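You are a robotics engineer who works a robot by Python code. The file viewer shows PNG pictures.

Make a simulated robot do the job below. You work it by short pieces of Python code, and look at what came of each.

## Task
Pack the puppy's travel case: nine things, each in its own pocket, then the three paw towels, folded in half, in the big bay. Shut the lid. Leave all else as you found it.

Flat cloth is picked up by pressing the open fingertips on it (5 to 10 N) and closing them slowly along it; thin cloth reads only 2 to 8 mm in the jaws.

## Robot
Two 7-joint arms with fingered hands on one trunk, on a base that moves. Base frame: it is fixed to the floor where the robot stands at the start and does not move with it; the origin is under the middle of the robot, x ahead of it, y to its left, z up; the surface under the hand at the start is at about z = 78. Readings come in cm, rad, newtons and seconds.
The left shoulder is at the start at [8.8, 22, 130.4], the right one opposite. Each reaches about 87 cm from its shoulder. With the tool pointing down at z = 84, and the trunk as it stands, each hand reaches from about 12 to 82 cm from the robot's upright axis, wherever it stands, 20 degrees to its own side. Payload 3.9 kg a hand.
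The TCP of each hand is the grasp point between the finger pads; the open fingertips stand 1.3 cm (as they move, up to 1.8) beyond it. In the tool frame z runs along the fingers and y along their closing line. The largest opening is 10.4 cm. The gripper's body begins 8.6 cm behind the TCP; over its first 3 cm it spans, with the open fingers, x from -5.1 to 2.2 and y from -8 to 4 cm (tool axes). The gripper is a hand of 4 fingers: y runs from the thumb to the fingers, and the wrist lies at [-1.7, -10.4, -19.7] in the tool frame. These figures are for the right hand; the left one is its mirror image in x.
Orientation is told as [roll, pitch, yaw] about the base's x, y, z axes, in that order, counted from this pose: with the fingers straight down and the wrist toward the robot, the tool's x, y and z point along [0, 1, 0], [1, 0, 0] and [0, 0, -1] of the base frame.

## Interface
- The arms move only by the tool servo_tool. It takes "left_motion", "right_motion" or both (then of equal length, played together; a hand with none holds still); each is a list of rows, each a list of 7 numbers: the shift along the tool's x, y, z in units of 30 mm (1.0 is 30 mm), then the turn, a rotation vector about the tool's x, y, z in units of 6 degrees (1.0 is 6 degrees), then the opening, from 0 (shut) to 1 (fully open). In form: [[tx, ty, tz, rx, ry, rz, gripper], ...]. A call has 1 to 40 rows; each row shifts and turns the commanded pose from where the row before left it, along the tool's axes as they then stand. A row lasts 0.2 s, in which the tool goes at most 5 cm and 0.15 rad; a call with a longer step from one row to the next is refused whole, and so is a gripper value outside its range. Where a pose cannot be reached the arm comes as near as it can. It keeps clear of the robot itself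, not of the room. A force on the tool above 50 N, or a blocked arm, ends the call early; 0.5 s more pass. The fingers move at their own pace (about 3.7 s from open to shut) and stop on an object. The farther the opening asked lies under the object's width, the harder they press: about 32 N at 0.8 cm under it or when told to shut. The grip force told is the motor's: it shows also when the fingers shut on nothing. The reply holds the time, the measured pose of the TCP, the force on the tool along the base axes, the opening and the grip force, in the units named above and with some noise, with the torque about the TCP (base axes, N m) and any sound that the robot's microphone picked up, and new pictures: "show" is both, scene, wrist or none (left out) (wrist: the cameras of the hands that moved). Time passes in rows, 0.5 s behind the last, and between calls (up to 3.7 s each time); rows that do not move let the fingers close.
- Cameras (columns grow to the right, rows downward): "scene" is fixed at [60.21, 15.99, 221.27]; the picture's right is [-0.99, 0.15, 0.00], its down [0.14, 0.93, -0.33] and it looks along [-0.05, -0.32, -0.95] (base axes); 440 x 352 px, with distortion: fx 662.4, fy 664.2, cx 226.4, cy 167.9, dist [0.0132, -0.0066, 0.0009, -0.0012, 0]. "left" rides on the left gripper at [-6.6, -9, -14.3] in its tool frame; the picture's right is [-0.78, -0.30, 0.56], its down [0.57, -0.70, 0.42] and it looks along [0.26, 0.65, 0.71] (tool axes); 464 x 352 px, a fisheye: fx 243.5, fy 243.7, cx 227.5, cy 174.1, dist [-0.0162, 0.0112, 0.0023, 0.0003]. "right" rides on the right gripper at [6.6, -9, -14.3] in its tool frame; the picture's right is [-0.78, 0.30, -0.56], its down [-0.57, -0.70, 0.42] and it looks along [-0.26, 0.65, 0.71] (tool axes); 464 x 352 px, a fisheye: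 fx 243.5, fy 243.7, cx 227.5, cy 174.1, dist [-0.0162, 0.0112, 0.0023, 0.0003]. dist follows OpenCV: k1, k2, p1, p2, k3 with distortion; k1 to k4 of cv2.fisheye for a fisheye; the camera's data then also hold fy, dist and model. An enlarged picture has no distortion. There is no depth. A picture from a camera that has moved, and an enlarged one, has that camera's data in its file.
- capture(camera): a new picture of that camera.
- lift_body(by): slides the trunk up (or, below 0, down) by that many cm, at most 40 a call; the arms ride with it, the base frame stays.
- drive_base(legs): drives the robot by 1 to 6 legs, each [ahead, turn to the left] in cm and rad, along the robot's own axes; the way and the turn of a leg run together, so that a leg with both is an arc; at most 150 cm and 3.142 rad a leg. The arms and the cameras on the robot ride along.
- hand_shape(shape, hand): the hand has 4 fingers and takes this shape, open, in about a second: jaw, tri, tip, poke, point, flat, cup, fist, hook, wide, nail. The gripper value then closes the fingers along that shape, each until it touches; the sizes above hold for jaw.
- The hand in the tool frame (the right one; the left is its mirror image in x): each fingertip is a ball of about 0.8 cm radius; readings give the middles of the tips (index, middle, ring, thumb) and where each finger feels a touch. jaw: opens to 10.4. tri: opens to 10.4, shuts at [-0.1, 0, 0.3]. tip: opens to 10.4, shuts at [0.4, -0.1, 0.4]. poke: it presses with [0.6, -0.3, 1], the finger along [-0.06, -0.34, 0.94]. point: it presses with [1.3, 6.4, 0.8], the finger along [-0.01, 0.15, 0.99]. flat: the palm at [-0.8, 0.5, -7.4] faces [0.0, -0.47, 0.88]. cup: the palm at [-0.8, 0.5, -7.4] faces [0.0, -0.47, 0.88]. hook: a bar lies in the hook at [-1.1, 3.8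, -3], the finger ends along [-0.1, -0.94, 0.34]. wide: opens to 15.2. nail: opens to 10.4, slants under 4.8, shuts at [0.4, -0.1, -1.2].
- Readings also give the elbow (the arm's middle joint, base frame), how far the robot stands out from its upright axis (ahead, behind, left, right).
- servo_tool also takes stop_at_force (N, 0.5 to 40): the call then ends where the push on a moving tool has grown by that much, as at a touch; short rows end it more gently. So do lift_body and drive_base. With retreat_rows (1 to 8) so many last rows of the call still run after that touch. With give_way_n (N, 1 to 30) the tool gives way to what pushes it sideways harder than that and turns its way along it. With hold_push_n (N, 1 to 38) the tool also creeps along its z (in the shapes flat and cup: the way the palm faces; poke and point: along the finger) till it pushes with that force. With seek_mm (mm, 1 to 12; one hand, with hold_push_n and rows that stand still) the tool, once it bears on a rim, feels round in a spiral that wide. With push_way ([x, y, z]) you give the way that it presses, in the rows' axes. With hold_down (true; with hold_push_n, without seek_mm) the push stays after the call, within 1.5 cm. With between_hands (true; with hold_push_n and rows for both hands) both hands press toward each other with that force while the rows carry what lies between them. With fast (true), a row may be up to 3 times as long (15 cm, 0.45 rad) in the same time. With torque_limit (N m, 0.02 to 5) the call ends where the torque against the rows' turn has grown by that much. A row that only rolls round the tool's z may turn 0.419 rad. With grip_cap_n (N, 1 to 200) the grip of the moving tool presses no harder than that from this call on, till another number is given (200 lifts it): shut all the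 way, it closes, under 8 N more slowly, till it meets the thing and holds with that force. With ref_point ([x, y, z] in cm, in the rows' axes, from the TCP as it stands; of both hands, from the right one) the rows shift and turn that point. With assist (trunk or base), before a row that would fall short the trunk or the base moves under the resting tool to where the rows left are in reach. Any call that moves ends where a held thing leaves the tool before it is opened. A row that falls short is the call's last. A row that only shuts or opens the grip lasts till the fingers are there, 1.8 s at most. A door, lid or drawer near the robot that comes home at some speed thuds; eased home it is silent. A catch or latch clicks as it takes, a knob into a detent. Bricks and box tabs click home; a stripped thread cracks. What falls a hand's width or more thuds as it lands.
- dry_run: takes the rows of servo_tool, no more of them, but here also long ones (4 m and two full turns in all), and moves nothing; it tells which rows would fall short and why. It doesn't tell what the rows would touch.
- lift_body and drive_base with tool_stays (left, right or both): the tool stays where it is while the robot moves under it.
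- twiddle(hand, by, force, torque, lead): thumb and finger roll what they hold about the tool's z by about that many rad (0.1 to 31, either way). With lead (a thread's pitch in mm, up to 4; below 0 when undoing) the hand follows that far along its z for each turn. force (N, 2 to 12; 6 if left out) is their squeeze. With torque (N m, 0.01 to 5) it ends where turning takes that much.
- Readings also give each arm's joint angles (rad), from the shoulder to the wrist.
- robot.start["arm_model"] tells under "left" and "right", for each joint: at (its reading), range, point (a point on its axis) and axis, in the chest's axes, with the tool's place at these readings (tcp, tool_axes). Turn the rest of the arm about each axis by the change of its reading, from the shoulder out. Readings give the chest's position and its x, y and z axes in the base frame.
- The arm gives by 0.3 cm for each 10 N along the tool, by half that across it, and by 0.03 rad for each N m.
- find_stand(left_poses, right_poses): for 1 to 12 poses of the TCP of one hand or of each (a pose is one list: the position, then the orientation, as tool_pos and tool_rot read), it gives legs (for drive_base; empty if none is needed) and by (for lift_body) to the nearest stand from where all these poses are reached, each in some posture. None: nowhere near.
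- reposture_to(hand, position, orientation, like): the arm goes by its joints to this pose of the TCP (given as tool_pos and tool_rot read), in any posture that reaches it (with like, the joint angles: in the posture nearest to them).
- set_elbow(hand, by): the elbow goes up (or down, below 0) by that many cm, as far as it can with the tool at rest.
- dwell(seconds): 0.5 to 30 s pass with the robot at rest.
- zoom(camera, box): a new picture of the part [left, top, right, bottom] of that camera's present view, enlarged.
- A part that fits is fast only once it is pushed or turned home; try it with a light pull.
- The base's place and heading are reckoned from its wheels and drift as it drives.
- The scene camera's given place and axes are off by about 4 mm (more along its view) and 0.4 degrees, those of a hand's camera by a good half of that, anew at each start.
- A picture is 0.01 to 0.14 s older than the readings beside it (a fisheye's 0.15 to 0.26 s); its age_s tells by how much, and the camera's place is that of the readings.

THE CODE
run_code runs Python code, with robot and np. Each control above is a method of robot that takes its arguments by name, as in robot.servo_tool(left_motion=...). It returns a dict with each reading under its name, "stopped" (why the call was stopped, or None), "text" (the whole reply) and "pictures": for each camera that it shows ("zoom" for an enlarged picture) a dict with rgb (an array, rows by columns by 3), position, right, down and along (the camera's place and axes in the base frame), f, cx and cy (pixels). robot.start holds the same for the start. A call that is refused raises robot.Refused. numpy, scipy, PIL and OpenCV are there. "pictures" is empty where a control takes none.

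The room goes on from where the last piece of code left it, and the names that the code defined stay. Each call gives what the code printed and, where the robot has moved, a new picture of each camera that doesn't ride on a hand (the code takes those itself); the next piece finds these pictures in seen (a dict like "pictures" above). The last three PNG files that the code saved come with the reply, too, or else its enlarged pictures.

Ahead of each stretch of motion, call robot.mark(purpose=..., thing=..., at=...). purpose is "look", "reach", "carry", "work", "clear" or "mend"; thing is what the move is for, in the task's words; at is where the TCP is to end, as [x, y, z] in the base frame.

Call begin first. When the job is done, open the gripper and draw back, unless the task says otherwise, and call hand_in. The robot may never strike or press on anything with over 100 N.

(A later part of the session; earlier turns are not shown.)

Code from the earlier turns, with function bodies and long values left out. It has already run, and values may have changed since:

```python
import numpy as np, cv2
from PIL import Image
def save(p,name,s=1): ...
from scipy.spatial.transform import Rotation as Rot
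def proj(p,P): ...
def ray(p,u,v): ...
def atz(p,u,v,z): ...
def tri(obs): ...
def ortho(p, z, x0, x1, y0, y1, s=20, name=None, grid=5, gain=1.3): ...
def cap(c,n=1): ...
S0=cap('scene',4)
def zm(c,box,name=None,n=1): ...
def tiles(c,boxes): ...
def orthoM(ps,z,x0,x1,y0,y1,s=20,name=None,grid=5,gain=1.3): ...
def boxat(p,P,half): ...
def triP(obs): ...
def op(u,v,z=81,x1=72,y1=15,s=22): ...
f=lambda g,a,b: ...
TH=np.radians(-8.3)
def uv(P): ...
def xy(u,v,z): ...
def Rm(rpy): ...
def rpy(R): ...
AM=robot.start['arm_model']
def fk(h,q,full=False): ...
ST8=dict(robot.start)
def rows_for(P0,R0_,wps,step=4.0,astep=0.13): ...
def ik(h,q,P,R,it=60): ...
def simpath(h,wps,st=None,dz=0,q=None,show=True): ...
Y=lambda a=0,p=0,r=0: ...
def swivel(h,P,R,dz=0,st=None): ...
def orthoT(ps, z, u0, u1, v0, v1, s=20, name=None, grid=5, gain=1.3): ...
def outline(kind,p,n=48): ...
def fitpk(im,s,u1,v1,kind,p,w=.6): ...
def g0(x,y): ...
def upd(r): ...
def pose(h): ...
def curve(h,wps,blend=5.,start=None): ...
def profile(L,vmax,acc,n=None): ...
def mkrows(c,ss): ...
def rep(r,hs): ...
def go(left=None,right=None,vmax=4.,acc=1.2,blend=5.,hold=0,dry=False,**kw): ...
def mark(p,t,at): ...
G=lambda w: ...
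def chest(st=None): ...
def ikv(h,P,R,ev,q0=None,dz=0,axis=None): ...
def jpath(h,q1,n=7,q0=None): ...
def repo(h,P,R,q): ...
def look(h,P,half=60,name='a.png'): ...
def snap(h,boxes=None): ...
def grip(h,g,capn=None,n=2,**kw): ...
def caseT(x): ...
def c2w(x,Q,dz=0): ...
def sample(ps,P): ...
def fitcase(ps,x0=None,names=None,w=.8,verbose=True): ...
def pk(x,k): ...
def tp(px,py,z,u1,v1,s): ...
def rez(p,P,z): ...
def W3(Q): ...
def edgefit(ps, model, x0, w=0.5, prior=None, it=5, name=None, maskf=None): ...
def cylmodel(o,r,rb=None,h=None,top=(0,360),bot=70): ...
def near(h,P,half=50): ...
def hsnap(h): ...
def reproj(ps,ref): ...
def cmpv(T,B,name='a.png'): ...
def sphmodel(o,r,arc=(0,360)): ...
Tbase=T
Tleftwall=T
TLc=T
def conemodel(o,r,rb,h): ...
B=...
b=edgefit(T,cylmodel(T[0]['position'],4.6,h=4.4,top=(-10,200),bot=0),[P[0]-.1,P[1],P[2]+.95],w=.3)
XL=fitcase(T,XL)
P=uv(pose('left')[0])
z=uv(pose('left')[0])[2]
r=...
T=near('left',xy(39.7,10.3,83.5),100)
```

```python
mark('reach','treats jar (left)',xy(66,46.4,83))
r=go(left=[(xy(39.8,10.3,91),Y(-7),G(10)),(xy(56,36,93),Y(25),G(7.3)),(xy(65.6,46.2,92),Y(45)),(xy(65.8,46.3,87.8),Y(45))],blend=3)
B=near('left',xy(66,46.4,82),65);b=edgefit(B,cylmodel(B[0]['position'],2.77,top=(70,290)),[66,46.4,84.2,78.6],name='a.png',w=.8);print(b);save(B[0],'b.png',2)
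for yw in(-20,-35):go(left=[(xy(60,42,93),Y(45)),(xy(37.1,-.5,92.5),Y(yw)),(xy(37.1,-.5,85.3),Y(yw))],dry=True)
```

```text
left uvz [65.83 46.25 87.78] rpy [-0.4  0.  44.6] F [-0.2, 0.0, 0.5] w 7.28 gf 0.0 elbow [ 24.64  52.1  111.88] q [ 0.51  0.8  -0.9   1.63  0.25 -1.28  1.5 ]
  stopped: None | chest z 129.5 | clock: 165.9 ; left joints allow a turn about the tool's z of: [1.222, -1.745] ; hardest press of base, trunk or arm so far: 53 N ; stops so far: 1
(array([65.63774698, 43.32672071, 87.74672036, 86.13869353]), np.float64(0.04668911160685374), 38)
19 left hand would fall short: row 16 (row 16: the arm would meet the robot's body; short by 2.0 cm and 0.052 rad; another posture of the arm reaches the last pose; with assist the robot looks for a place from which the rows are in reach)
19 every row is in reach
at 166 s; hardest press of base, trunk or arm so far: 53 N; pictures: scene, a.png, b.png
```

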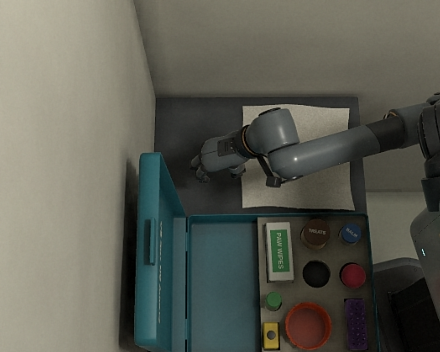

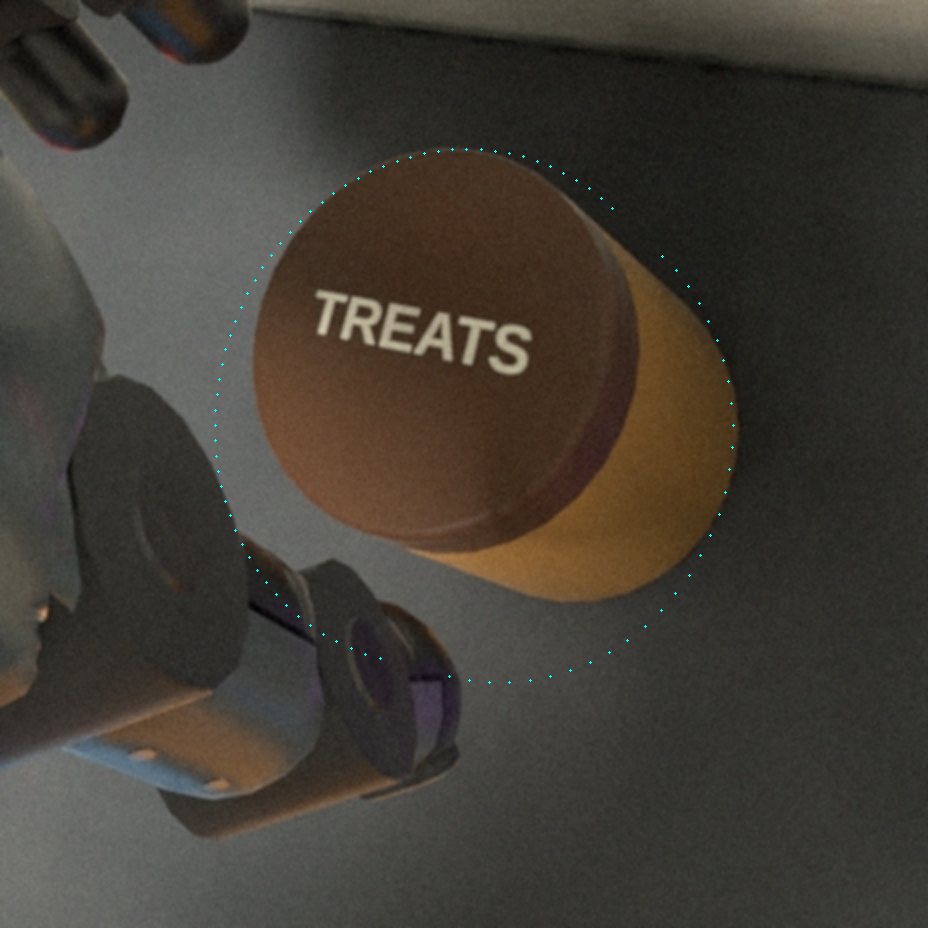

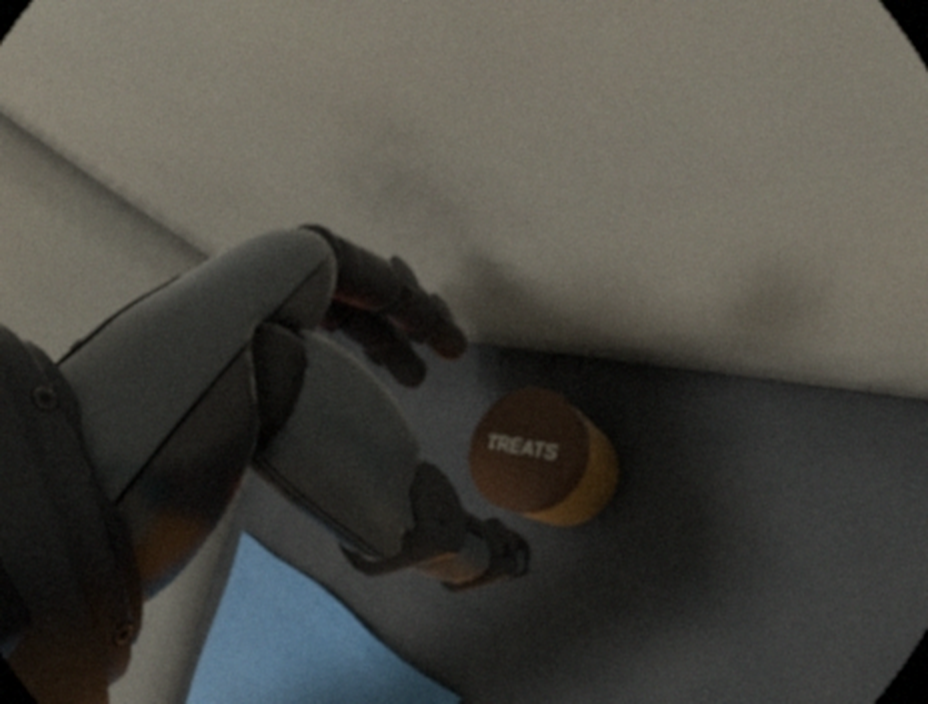

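```python
c0=uv(atz(B[1],440/2,342/2,84.2));print(c0)
b=edgefit(B,cylmodel(B[0]['position'],2.77,top=(70,290)),[c0[0],c0[1],84.2,78.6],name='a.png',w=.35);print(b)
```

```text
[66.69 45.35 84.2 ]
(array([66.78685793, 45.78608382, 83.9897486 , 78.63480377]), np.float64(0.007446699599225226), 90)
at 166 s; hardest press of base, trunk or arm so far: 53 N; pictures: a.png
```

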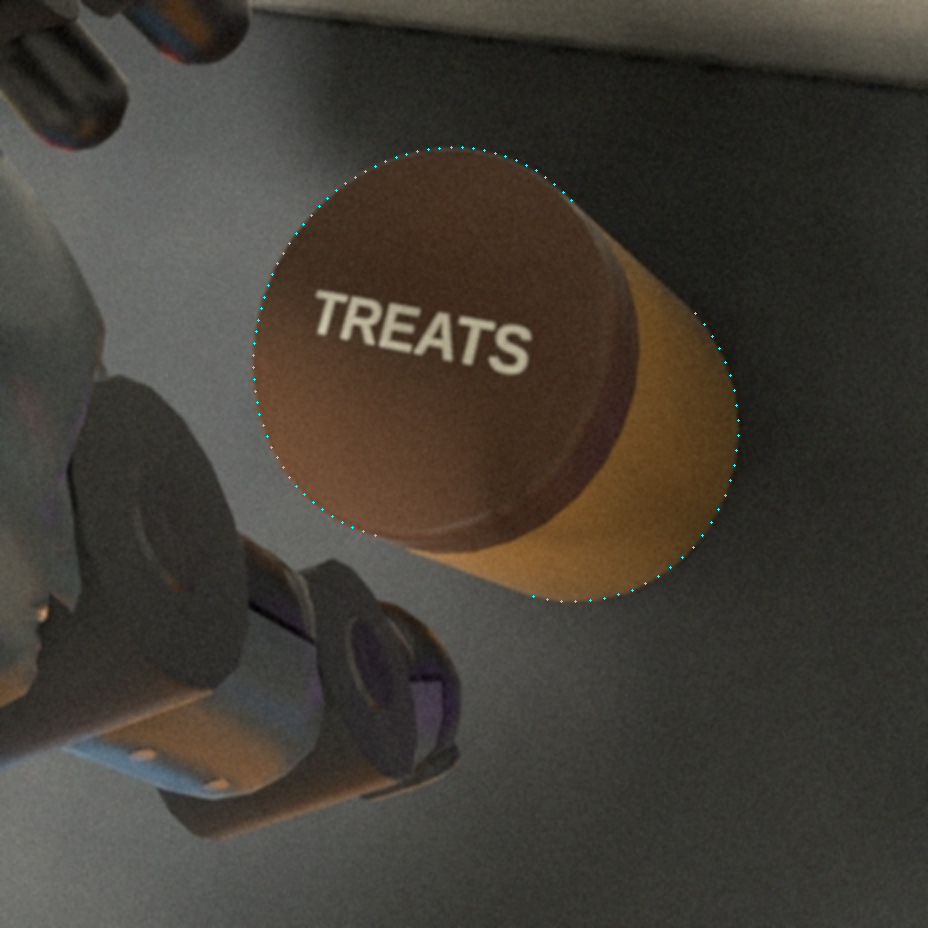

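```python
print(uv(atz(B[1],350,30,78.4)))
r=go(left=[(xy(66.8,45.87,86),Y(45),G(7.3)),(xy(66.8,45.87,82.85),Y(45))],vmax=1.5,acc=.6,blend=.8)
r=grip('left',0.,10)
B=near('left',xy(66.8,45.85,82),75);b=edgefit(B,cylmodel(B[0]['position'],2.77,h=5.45,top=(70,290)),[66.75,45.8,84.0],name='c.png',w=.35);print(b)
if ST8['left_gripper_width']>4.3:
    mark('carry','treats jar (left)',xy(37.1,-.5,85.2))
    r=go(left=[(xy(65.5,45,93),Y(45),0),(xy(48,18,94),Y(-8)),(xy(37.2,-.5,93),Y(-35)),(xy(37.2,-.5,88.2),Y(-35))],blend=3)
    T=hsnap('left');XL=fitcase(T,XL);print(pk(XL,'treatsL'))
    P=uv(pose('left')[0]);print(edgefit(T,cylmodel(T[0]['position'],2.77,h=5.45,top=(70,290)),[P[0],P[1],P[2]+1.15],name='a.png',w=.35));cmpv(T,B,'b.png')
```

```text
[73.58 45.32 78.4 ]
left uvz [66.85 45.93 82.82] rpy [ 0.  -0.3 45.1] F [-0.3, -0.1, 0.1] w 7.28 gf 0.1 elbow [ 25.79  49.85 110.29] q [ 0.52  0.7  -0.95  1.45  0.18 -1.18  1.54]
  stopped: None | chest z 129.49 | clock: 167.5 ; left joints allow a turn about the tool's z of: [1.047, -1.396] ; hardest press of base, trunk or arm so far: 53 N ; stops so far: 1
left uvz [66.86 45.94 82.83] rpy [ 0.  -0.3 45.1] F [-0.2, 0.0, 0.0] w 4.81 gf 9.6 elbow [ 25.79  49.85 110.29] q [ 0.52  0.7  -0.95  1.45  0.18 -1.18  1.54]
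  stopped: None | chest z 129.49 | clock: 169.4 ; left_mean force: [-0.32, -0.15, 0.15] ; left_touch: [[-0.69, 2.59, 0.42], [0.88, 2.75, 0.43], -, [0.0, -2.82, 0.25]] ; right_mean force: [-0.06, -0.14, 0.27] ; left joints allow a turn about the tool's z of: [1.047, -1.396] ; hardest press of base, trunk or arm so far: 53 N ; stops so far: 1
[[-0.95, 2.96, 0.46], [1.13, 3.27, 0.35], [3.04, -0.59, -6.01], [-0.05, -3.39, 0.29]]
(array([66.73343748, 45.86472433, 84.23771545]), np.float64(0.007254646493640049), 54)
left uvz [37.33 -0.63 88.42] rpy [ -0.1   0.  -34.8] F [-0.5, -0.2, -0.5] w 4.78 gf 10.2 elbow [ 36.54  40.5  112.92] q [ 0.95  0.35 -1.91  2.14  0.03 -1.3   1.52]
  stopped: None | chest z 129.45 | clock: 174.6 ; left_touch: [[-0.77, 2.6, 0.39], [0.93, 2.69, 0.41], -, [0.01, -2.71, 0.32]] ; left joints allow a turn about the tool's z of: [1.745, -1.222] ; hardest press of base, trunk or arm so far: 53 N ; stops so far: 1
case fit [-1.37 -0.44 -0.1 ] [ 0.25 -0.47  0.22] n 77 med 0.014
[ 3.696e+01 -6.000e-02  8.208e+01]
(array([37.12864961, -0.62579318, 89.84557628]), np.float64(0.01318807325605853), 53)
at 175 s; hardest press of base, trunk or arm so far: 53 N; pictures: scene, c.png, a.png, b.png
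```

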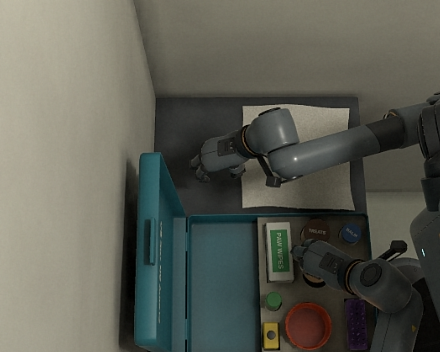

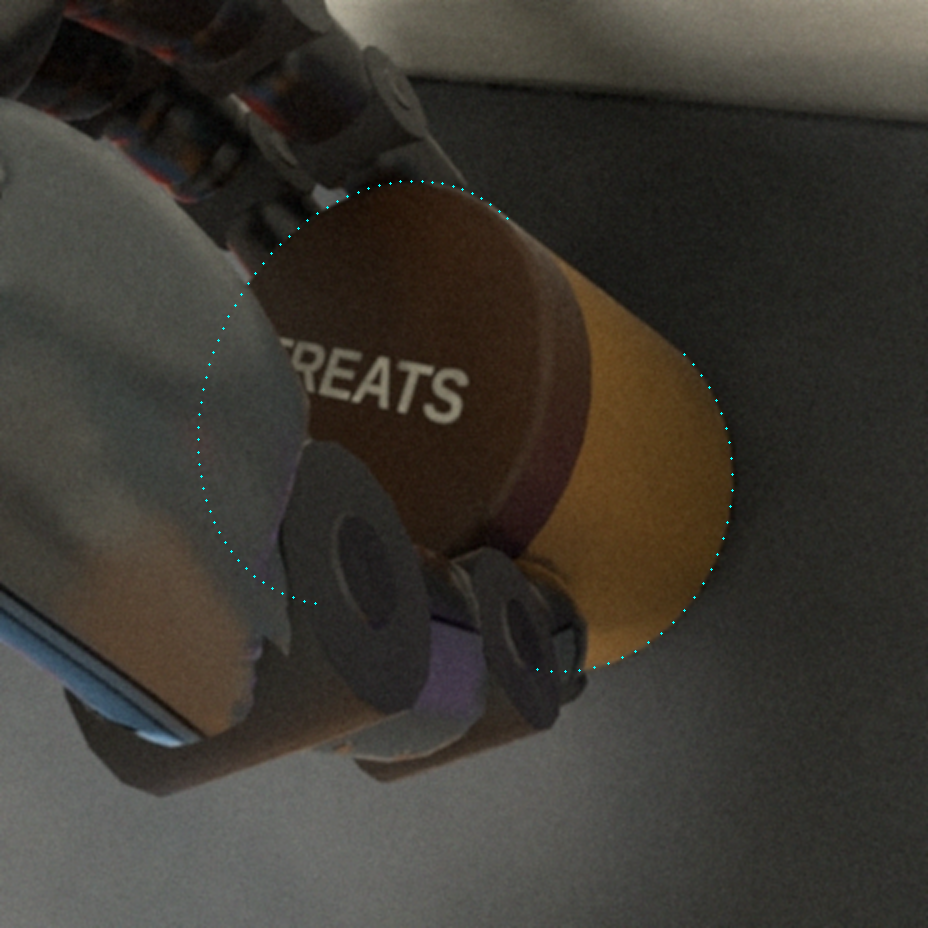

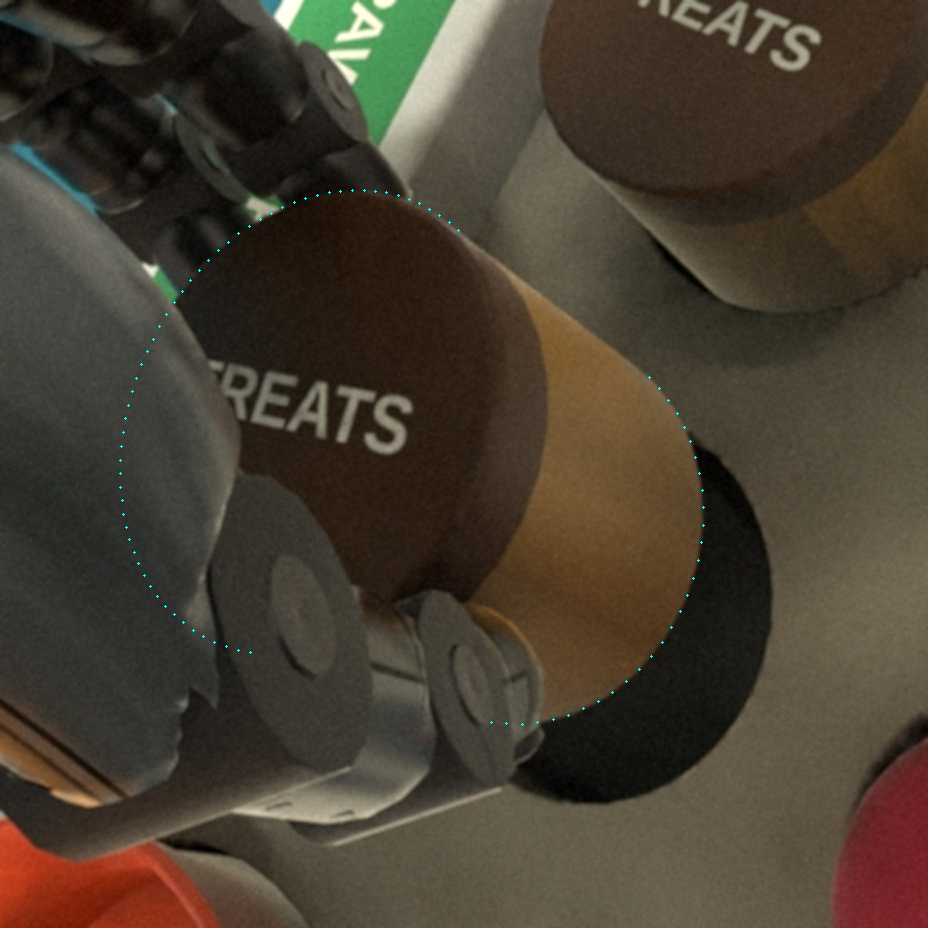

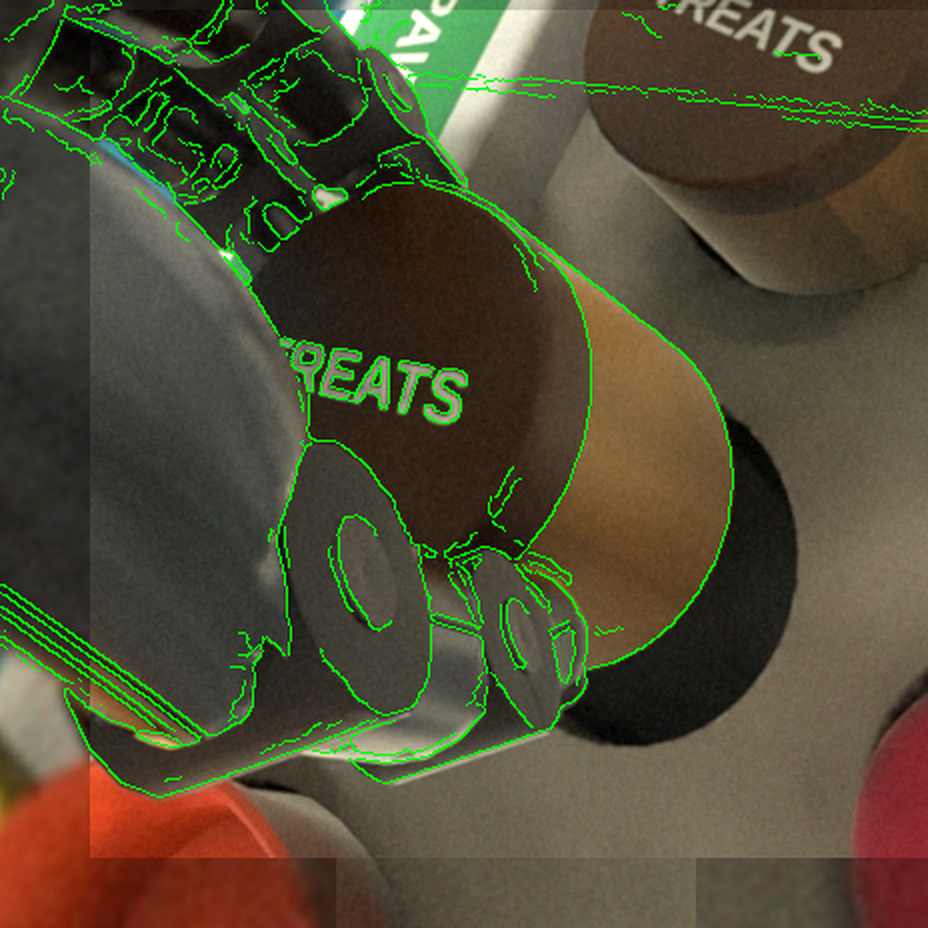

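```python
r=go(left=[(xy(37.1,-.07,87.3),Y(-35)),(xy(37.1,-.07,84.4),Y(-35))],vmax=.5,acc=.4,blend=.3,stop_at_force=4)
z=uv(pose('left')[0])[2]
if z<85.6:
    mark('clear','treats jar (left)',xy(37.1,0,92));r=grip('left',G(6.4),n=1)
T=near('left',xy(37,0,84),75);save(T[1],'a.png',2)
```

```text
left uvz [37.14 -0.09 85.  ] rpy [ -0.2  -0.1 -34.8] F [-0.7, -0.1, 0.6] w 4.78 gf 10.3 elbow [ 35.37  40.83 111.69] q [ 0.9   0.36 -1.96  2.06 -0.05 -1.23  1.53]
  stopped: stopped in row 9 (left hand): the force on the tool changed by as much as was asked; the commanded pose now lies on the row's line, as far along as the tool got | chest z 129.45 | clock: 177.0 ; left_touch: [[-0.8, 2.55, 0.4], [0.99, 2.64, 0.41], -, [-0.04, -2.78, 0.41]] ; left joints allow a turn about the tool's z of: [1.92, -1.222] ; hardest press of base, trunk or arm so far: 53 N ; stops so far: 1 ; stopped in row 9 (left hand): the force on the tool changed by as much as was asked; the commanded pose now lies on the row's line, as far along as the tool got
left uvz [ 3.714e+01 -7.000e-02  8.499e+01] rpy [ -0.2   0.  -34.8] F [-0.5, 0.0, 0.3] w 6.32 gf 0.1 elbow [ 35.37  40.83 111.69] q [ 0.9   0.36 -1.96  2.06 -0.04 -1.23  1.53]
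  stopped: None | chest z 129.46 | clock: 178.4 ; left_mean force: [-0.58, -0.02, 0.38] ; right_mean force: [-0.2, -0.12, 0.22] ; left joints allow a turn about the tool's z of: [1.92, -1.222] ; hardest press of base, trunk or arm so far: 53 N ; stops so far: 1
[[-0.94, 4.0, 0.39], [1.06, 3.88, 0.41], [3.01, -0.72, -5.53], [0.04, -4.15, 0.32]]
at 178 s; hardest press of base, trunk or arm so far: 53 N; pictures: scene, a.png
```

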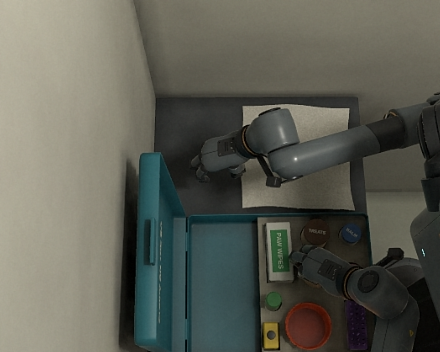

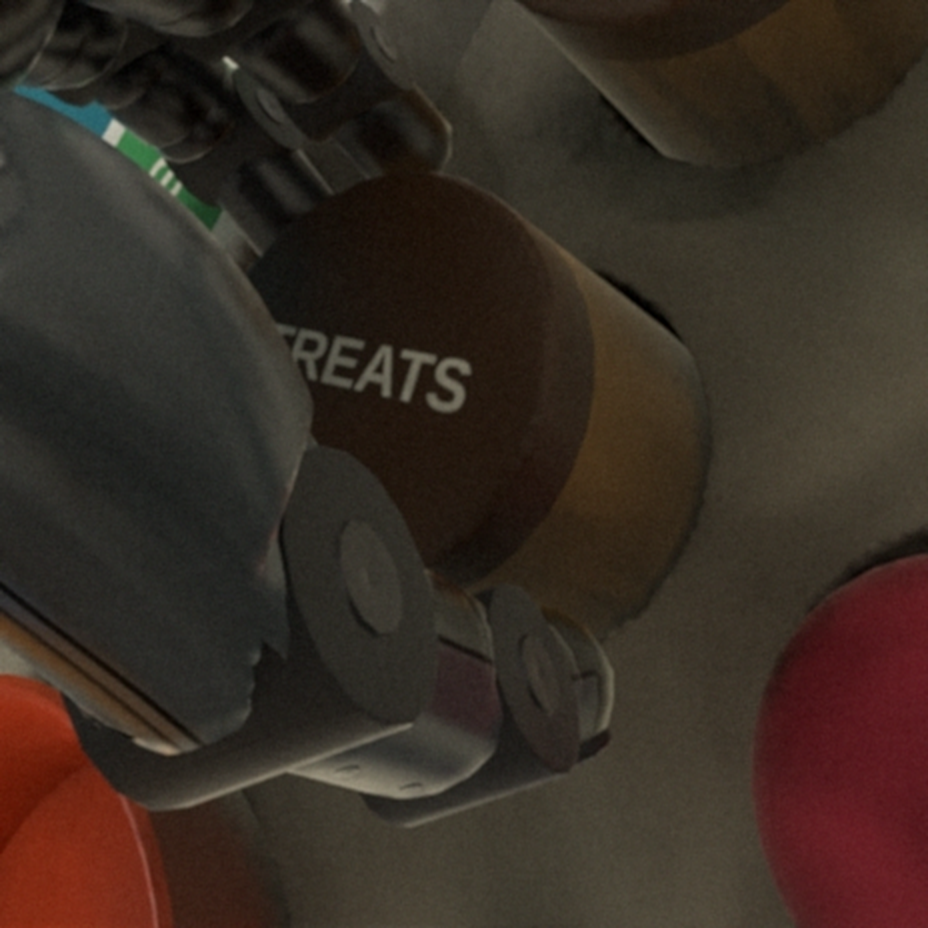

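```python
mark('reach','orange paw towel',xy(40.3,41.5,80))
r=go(left=[(xy(37.3,0,92),Y(-35),G(6.4)),(xy(42,20,94),Y(-15)),(xy(42,41,93),Y(0),G(6))],blend=3)
T=snap('left',[[x,y,x+130,y+130] for x in (100,220,334) for y in (100,222)]);orthoT(T,78.8,22,62,10,78,17,'a.png',grid=5);save(T[0],'b.png',2)
zm('scene',[240,200,392,352],'c.png')
def ps_(P,R): return [float(x) for x in [*P,*rpy(R)]]
for nm,vc in(('orange',31.7),('blue',60),('white',-26)):
    for seq in([(40.3,vc,79.7),(41,vc,97)],[(40.3,vc,79.7),(41,vc,97),(51,2,97),(58.7,2,81)]):
        r=robot.find_stand(left_poses=[ps_(xy(u,v+9.5,z),Y()) for u,v,z in seq],right_poses=[ps_(xy(u,v-9.5,z),Y()) for u,v,z in seq]);print(nm,len(seq),r['text'])
```

```text
left uvz [42.02 24.83 93.77] rpy [  0.1  -0.1 -11.7] F [-0.3, 0.0, 0.3] w 5.94 gf 0.1 elbow [-1.0000e-01  3.7380e+01  1.0421e+02] q [-0.46  0.4  -0.72  2.51 -0.15 -1.28  0.24]
  stopped: None | chest z 129.4 | clock: 182.4 ; left hand out of reach, approached as far as the arm can: row 10 (row 10: the arm would meet the robot's body; short by 1.4 cm and 0.017 rad) ; left joints allow a turn about the tool's z of: [0.0, 0.0] ; hardest press of base, trunk or arm so far: 53 N ; stops so far: 1
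orange 2 legs: [[0.0, -0.785], [-10.61, 0.0], [0.0, 0.785]]
by: 0.0
orange 4 legs: [[0.0, -1.571], [-7.5, 0.0], [0.0, 1.571]]
by: -10.0
blue 2 legs: [[0.0, -1.571], [-15.0, 0.0], [0.0, 1.571]]
by: -30.0
blue 4 legs: [[0.0, -1.571], [-15.0, 0.0], [0.0, 1.571]]
by: -30.0
white 2 legs: [[0.0, -0.262]]
by: -20.0
white 4 legs: [[0.0, 0.785], [-10.61, 0.0], [0.0, -0.785]]
by: 0.0
at 182 s; hardest press of base, trunk or arm so far: 53 N; pictures: scene, a.png, b.png, c.png
```

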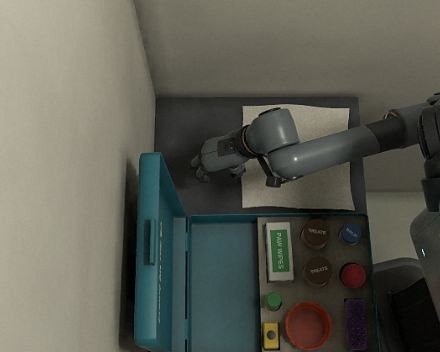

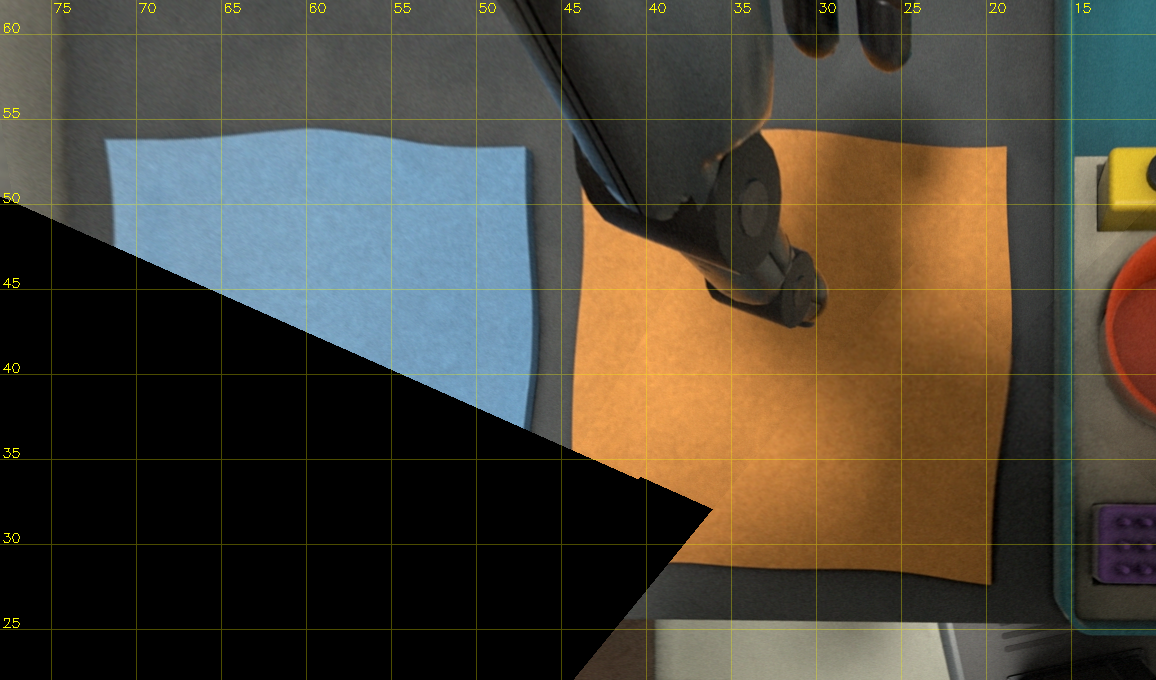

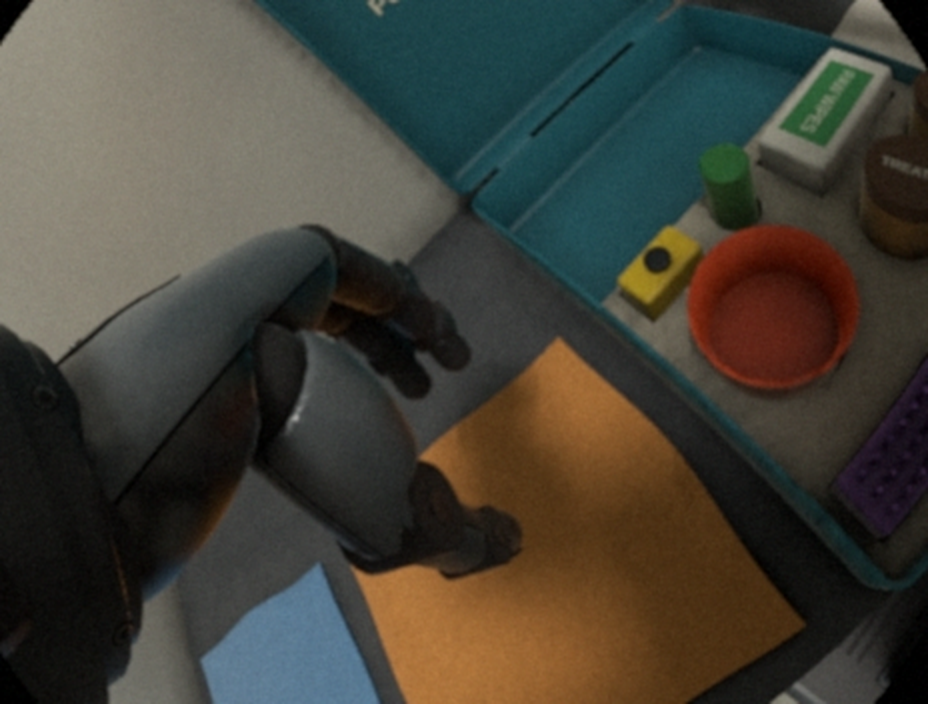

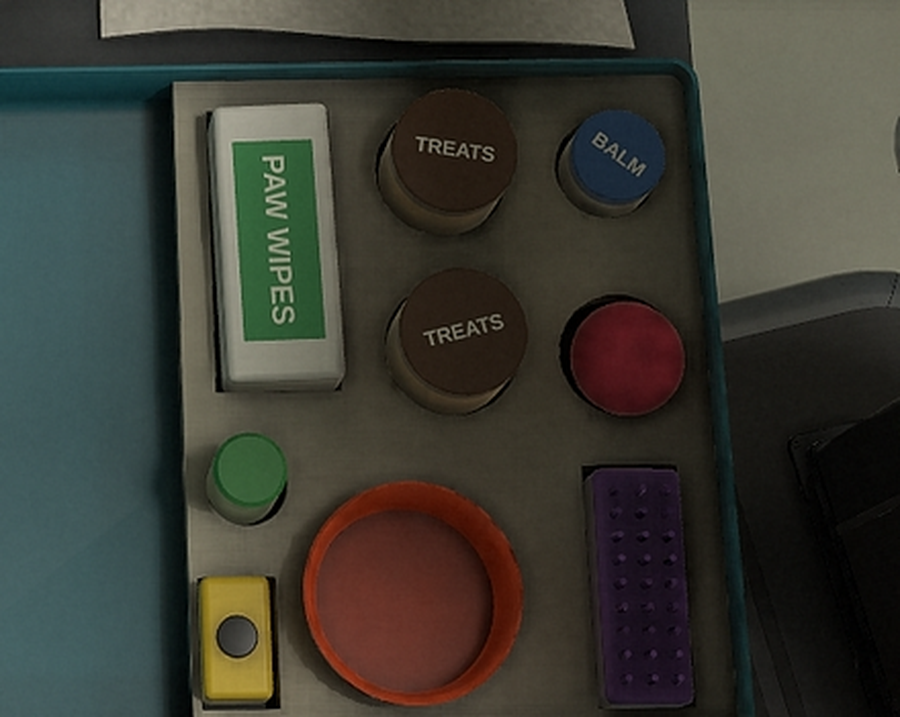

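```python
TOr=T
def poses(vc,zc=97):
    return [(41,vc,79.7),(42,vc,zc)]
bay=[(51,1.7,97),(51,1.7,88),(59,1.7,81)]
def score(b,seq):
    u0,v0,hd,dz=b;c,s=np.cos(hd),np.sin(hd);m=1e9
    for (u,v,z) in seq:
        for sg in(1,-1):
            sh=np.array([u0+8.8*c-sg*22*s,v0+8.8*s+sg*22*c,130.4+dz]);w=np.array([u-10.4,v+sg*11.2,z+19.7]);d=np.linalg.norm(w-sh)
            ah=(w[0]-u0)*c+(w[1]-v0)*s;lt=sg*(-(w[0]-u0)*s+(w[1]-v0)*c)
            m=min(m,d-26.5,63-d,(ah-(20 if lt>0 else 20-.45*lt)) if lt<22 else 99)
    return m
import itertools
for nm,seq in(('o+b+bay',poses(31.5)+poses(59.5)+[(43,45,97),(47,16,97)]+bay),('o+bay',poses(31.5)+[(47,16,97)]+bay),('w+bay',poses(-26.5)+[(47,-12,97)]+bay)):
    res=sorted(((score((u,v,np.radians(h),dz),seq),u,v,h,dz) for u in range(-12,13,3) for v in range(4,31,3) for h in range(-40,51,10) for dz in range(-15,16,5)),reverse=True)
    print(nm,np.round(res[:4],1))
best=[]
for u in range(-9,10,3):
  for v in range(7,25,2):
    for dz in range(-10,11,5):
        f=lambda seq:max((score((u,v,np.radians(h),dz),seq),h) for h in range(-40,51,5))
        a,b,c=f(poses(31.5)+[(47,16,97)]+bay),f(poses(59.5)+[(43,45,97),(47,16,97)]+bay),f(poses(-26.5)+[(47,-12,97)]+bay)
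        best.append((min(a[0],b[0],c[0]),u,v,dz,a[1],b[1],c[1],a[0],b[0],c[0]))
print(np.round(sorted(best,reverse=True)[:8],1))
```

```text
o+b+bay [[  3.4  -6.   19.   10.  -15. ]
 [  3.3  -9.   22.    0.  -15. ]
 [  3.1  -6.   16.   10.  -15. ]
 [  2.6  -6.   25.    0.  -15. ]]
o+bay [[  9.4  -9.    4.    0.  -15. ]
 [  8.8  -9.    4.    0.  -10. ]
 [  8.3  -6.    4.   10.  -15. ]
 [  8.1  -9.    7.    0.  -15. ]]
w+bay [[ 10.5  -6.    7.  -10.  -15. ]
 [  9.4  -6.    4.  -10.  -15. ]
 [  9.1  -6.   10.  -10.  -15. ]
 [  9.1  -6.    7.  -10.  -10. ]]
[[  2.9  -6.   21.  -10.    5.    5.  -25.    2.9   2.9   3.2]
 [  2.6  -3.   19.   -5.    5.   10.  -25.    2.6   2.6   3.9]
 [  2.5  -6.   19.  -10.    5.    5.  -25.    3.9   2.5   3.5]
 [  2.4  -6.   17.  -10.    5.   10.  -20.    4.6   2.4   4.9]
 [  2.3  -3.   21.   -5.    5.    5.  -30.    2.6   3.3   2.3]
 [  2.1  -3.   23.   -5.    5.    5.  -30.    2.3   2.3   2.1]
 [  2.   -3.   17.  -10.   10.    5.  -25.    2.    2.    6.5]
 [  1.9  -6.   15.  -10.    5.   15.  -20.    4.9   1.9   5.6]]
at 182 s; hardest press of base, trunk or arm so far: 53 N; pictures: none, as the robot has not moved
```

```python
Z=zm('left',[280,220,412,352],'c.png');Z=zm('left',[100,220,232,352],None)
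a=orthoT([TOr[0],Tbase[0]],0,-60,60,-60,120,5,'a.png',grid=20)
b=np.hstack([orthoT([TLc[0]],0,-60,60,0,160,4,grid=20),orthoT([Tleftwall[0]],0,-60,60,0,160,4,grid=20)]);Image.fromarray(b).save('b.png')
```

```text
at 182 s; hardest press of base, trunk or arm so far: 53 N; pictures: c.png, a.png, b.png
```

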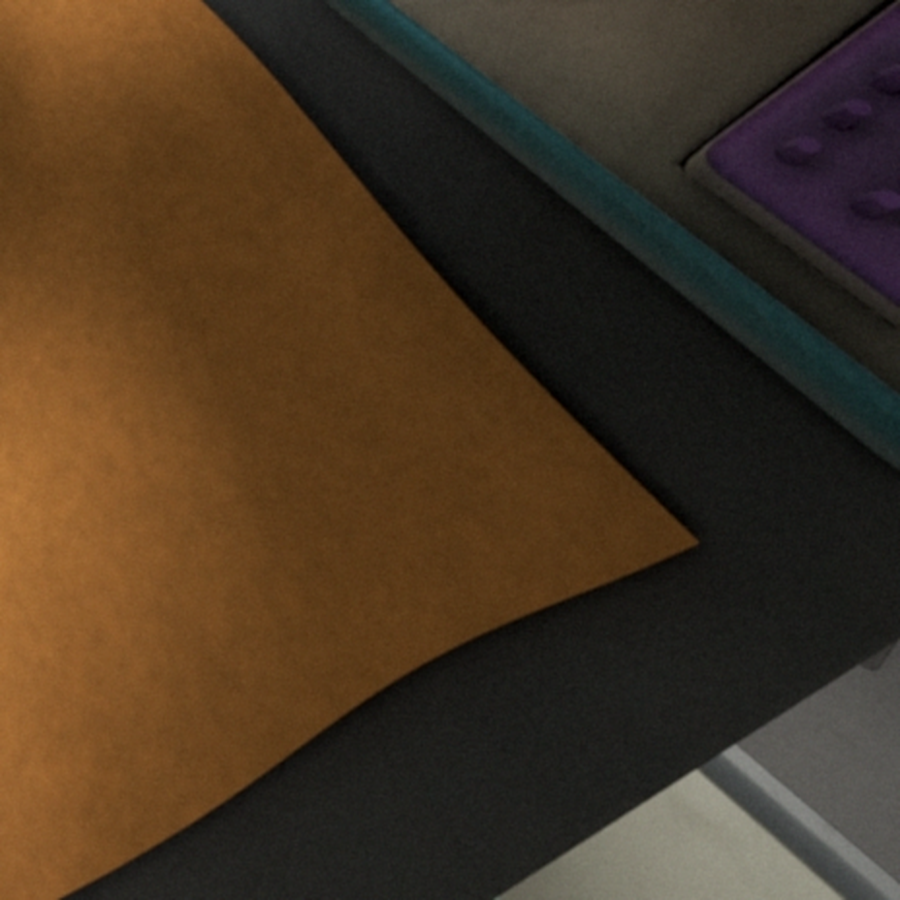

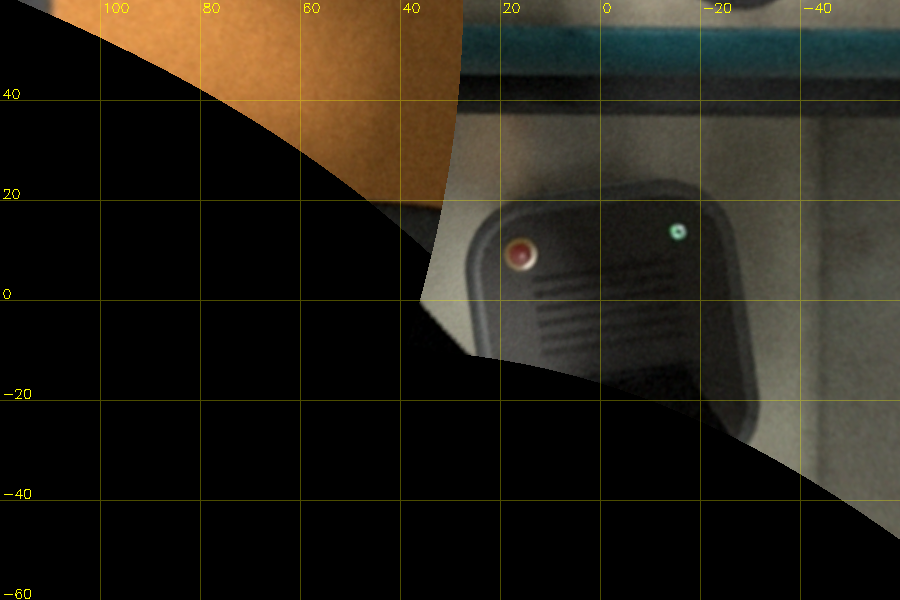

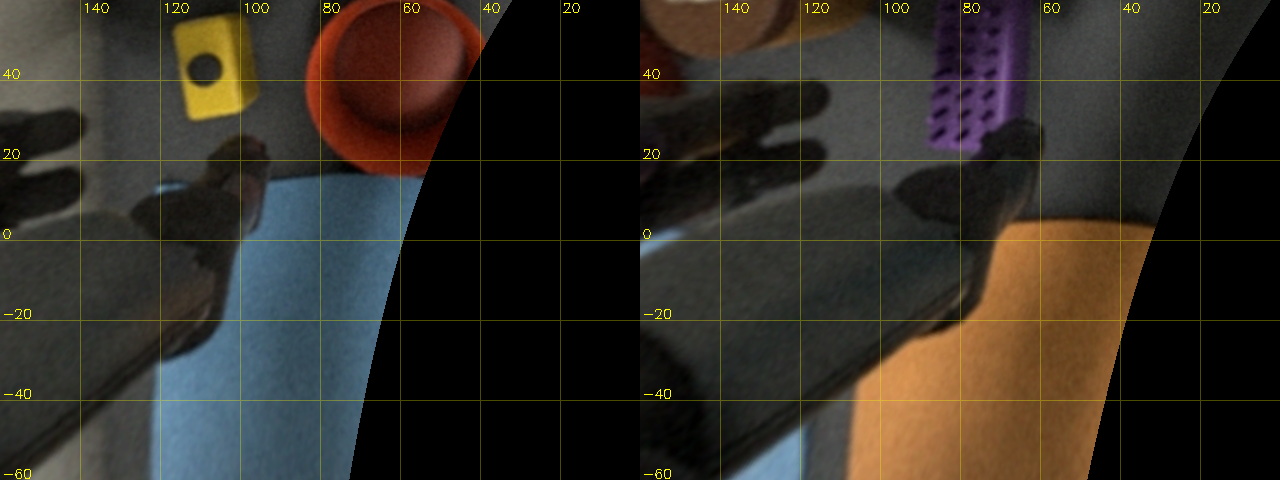

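```python
def wallview(p,v=76,u0=-80,u1=80,z0=0,z1=160,s=3.5):
    H=int((z1-z0)*s);W=int((u1-u0)*s);vv,uu=np.mgrid[0:H,0:W]
    P=W3(np.c_[u0+uu.ravel()/s,np.full(H*W,v),z1-vv.ravel()/s]);q=proj(p,P).reshape(H,W,2).astype(np.float32)
    im=np.clip(cv2.remap(p['rgb'],q[...,0],q[...,1],cv2.INTER_CUBIC)*1.4,0,255).astype(np.uint8)
    for u in range(u0,u1,20):cv2.putText(im,str(u),(int((u-u0)*s),12),0,.4,(255,255,0))
    for z in range(z0,z1,20):cv2.putText(im,str(z),(0,int((z1-z)*s)),0,.4,(255,255,0))
    return im
Image.fromarray(np.hstack([wallview(Tleftwall[0]),wallview(TLc[0])])).save('a.png')
```

```text
at 182 s; hardest press of base, trunk or arm so far: 53 N; pictures: a.png
```

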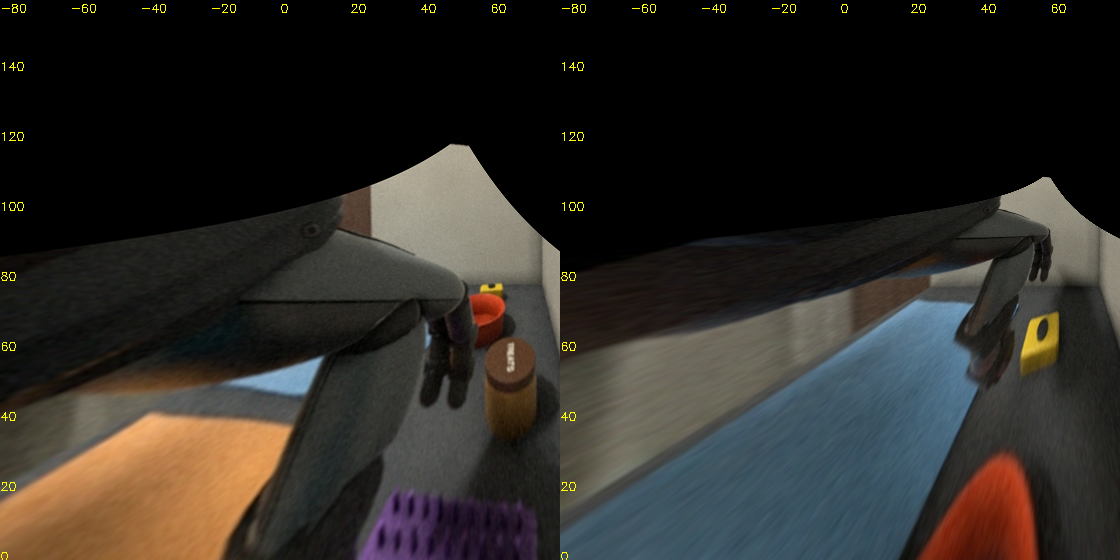

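```python
def simdrive(legs,stay=(),n=4,dz=0):
    x,y,th=ST8['robot x, y, heading'];cz=ST8['chest position'][2];qs={h:np.array(ST8[h+'_joint angles']) for h in AM};P0={h:pose(h) for h in AM}
    for d,a in legs:
        for i in range(n*3):
            x+=d/n/3*np.cos(th+a/n/6);y+=d/n/3*np.sin(th+a/n/6);th+=a/n/3
            C=np.array([x,y,cz]);A=Rot.from_euler('z',th).as_matrix();out=[]
            for h in AM:
                e=0
                if h in stay:qs[h],e=ik(h,qs[h],A.T@(P0[h][0]-C),A.T@P0[h][1])
                p,r,pts,_=fk(h,qs[h],True);out.append('%s tcp %s el %s q4 %.2f e %.2f'%(h[0],np.round(uv(C+A@p)),np.round(uv(C+A@pts[3])),qs[h][3],e))
            if i%6==5:print(np.round(uv(C)[:2],1),'hd %.0f'%np.degrees(th-TH),*out)
legs=[[-2,-.5],[-4,-.5],[-8,0],[-5.5,.34]];simdrive(legs,('right',))
```

```text
[10.4  7.9] hd -2 l tcp [44. 17. 94.] el [  6.  39. 104.] q4 2.51 e 0.00 r tcp [ 58. -20.  90.] el [ 14. -26. 103.] q4 2.12 e 0.00
[9.4 8. ] hd -16 l tcp [44.  8. 94.] el [ 13.  39. 104.] q4 2.51 e 0.00 r tcp [ 58. -20.  90.] el [ 14. -25. 102.] q4 1.91 e 0.00
[7.6 8.8] hd -30 l tcp [41.  0. 94.] el [ 19.  38. 104.] q4 2.51 e 0.00 r tcp [ 58. -20.  90.] el [ 13. -24. 104.] q4 1.62 e 0.00
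[ 6. 10.] hd -45 l tcp [37. -7. 94.] el [ 24.  36. 104.] q4 2.51 e 0.00 r tcp [ 58. -20.  90.] el [ 13. -28. 113.] q4 1.32 e 0.00
[ 3.2 12.8] hd -45 l tcp [34. -4. 94.] el [ 21.  38. 104.] q4 2.51 e 0.00 r tcp [ 58. -20.  90.] el [ 14. -26. 118.] q4 1.15 e 0.00
[ 0.3 15.6] hd -45 l tcp [31. -1. 94.] el [ 19.  41. 104.] q4 2.51 e 0.00 r tcp [ 57. -25.  90.] el [ 13. -24. 122.] q4 0.95 e 0.18
[-1.8 17.4] hd -35 l tcp [31.  6. 94.] el [ 12.  46. 104.] q4 2.51 e 0.00 r tcp [ 58. -20.  90.] el [ 15. -23. 123.] q4 1.04 e 0.00
[-4.2 18.8] hd -25 l tcp [30. 13. 94.] el [  5.  49. 104.] q4 2.51 e 0.00 r tcp [ 58. -20.  90.] el [ 15. -24. 124.] q4 1.14 e 0.00
at 182 s; hardest press of base, trunk or arm so far: 53 N; pictures: none, as the robot has not moved
```

```python
mark('reach','white paw towel',xy(41,-36,80))
r=upd(robot.drive_base(legs=[[-2,-.5],[-4,-.48],[-7.5,0],[-5,.32]],tool_stays='right'));rep(r,['left','right']);print(ST8['robot x, y, heading'],np.degrees(ST8['robot x, y, heading'][2]-TH),ST8['stands out'],uv(ST8['chest position']))
S3=cap('scene',3);ST3=[S3]+tiles('scene',[[x,y,x+100,y+100] for x in (205,290) for y in (80,166)]);orthoT(ST3,78.9,22,60,-45,-8,24,'a.png');save(cap('left'),'b.png',2)
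```

```text
left uvz [32.28  1.7  93.47] rpy [  0.3   0.5 -64.2] F [-0.1, 0.1, 0.3] w 5.94 gf 0.0 elbow [ 13.41  41.16 104.21] q [-0.54  0.29 -0.67  2.5  -0.17 -1.28  0.13]
right uvz [ 58.48 -19.46  89.94] rpy [0.  0.  0.4] F [-0.2, 0.3, 0.3] w 4.32 gf 0.1 elbow [ 13.71 -15.09 112.8 ] q [ 0.9  -0.09 -0.65  0.83  0.49 -0.9   0.05]
  stopped: stopped in leg 4: the robot was blocked (trunk on the other arm, left, 1.13 m up); the commanded pose is now the measured one | chest z 129.5 | clock: 194.8 ; the left forearm leant on something, up to 50 N ; hardest press of base, trunk or arm so far: 53 N ; stops so far: 2 ; stopped in leg 4: the robot was blocked (trunk on the other arm, left, 1.13 m up); the commanded pose is now the measured one
[2.34, 15.74, -0.87] -41.54732817638162 [73.0, 24.0, 35.0, 30.0] [  0.21  15.81 129.5 ]
at 195 s; hardest press of base, trunk or arm so far: 53 N; pictures: scene, a.png, b.png
```

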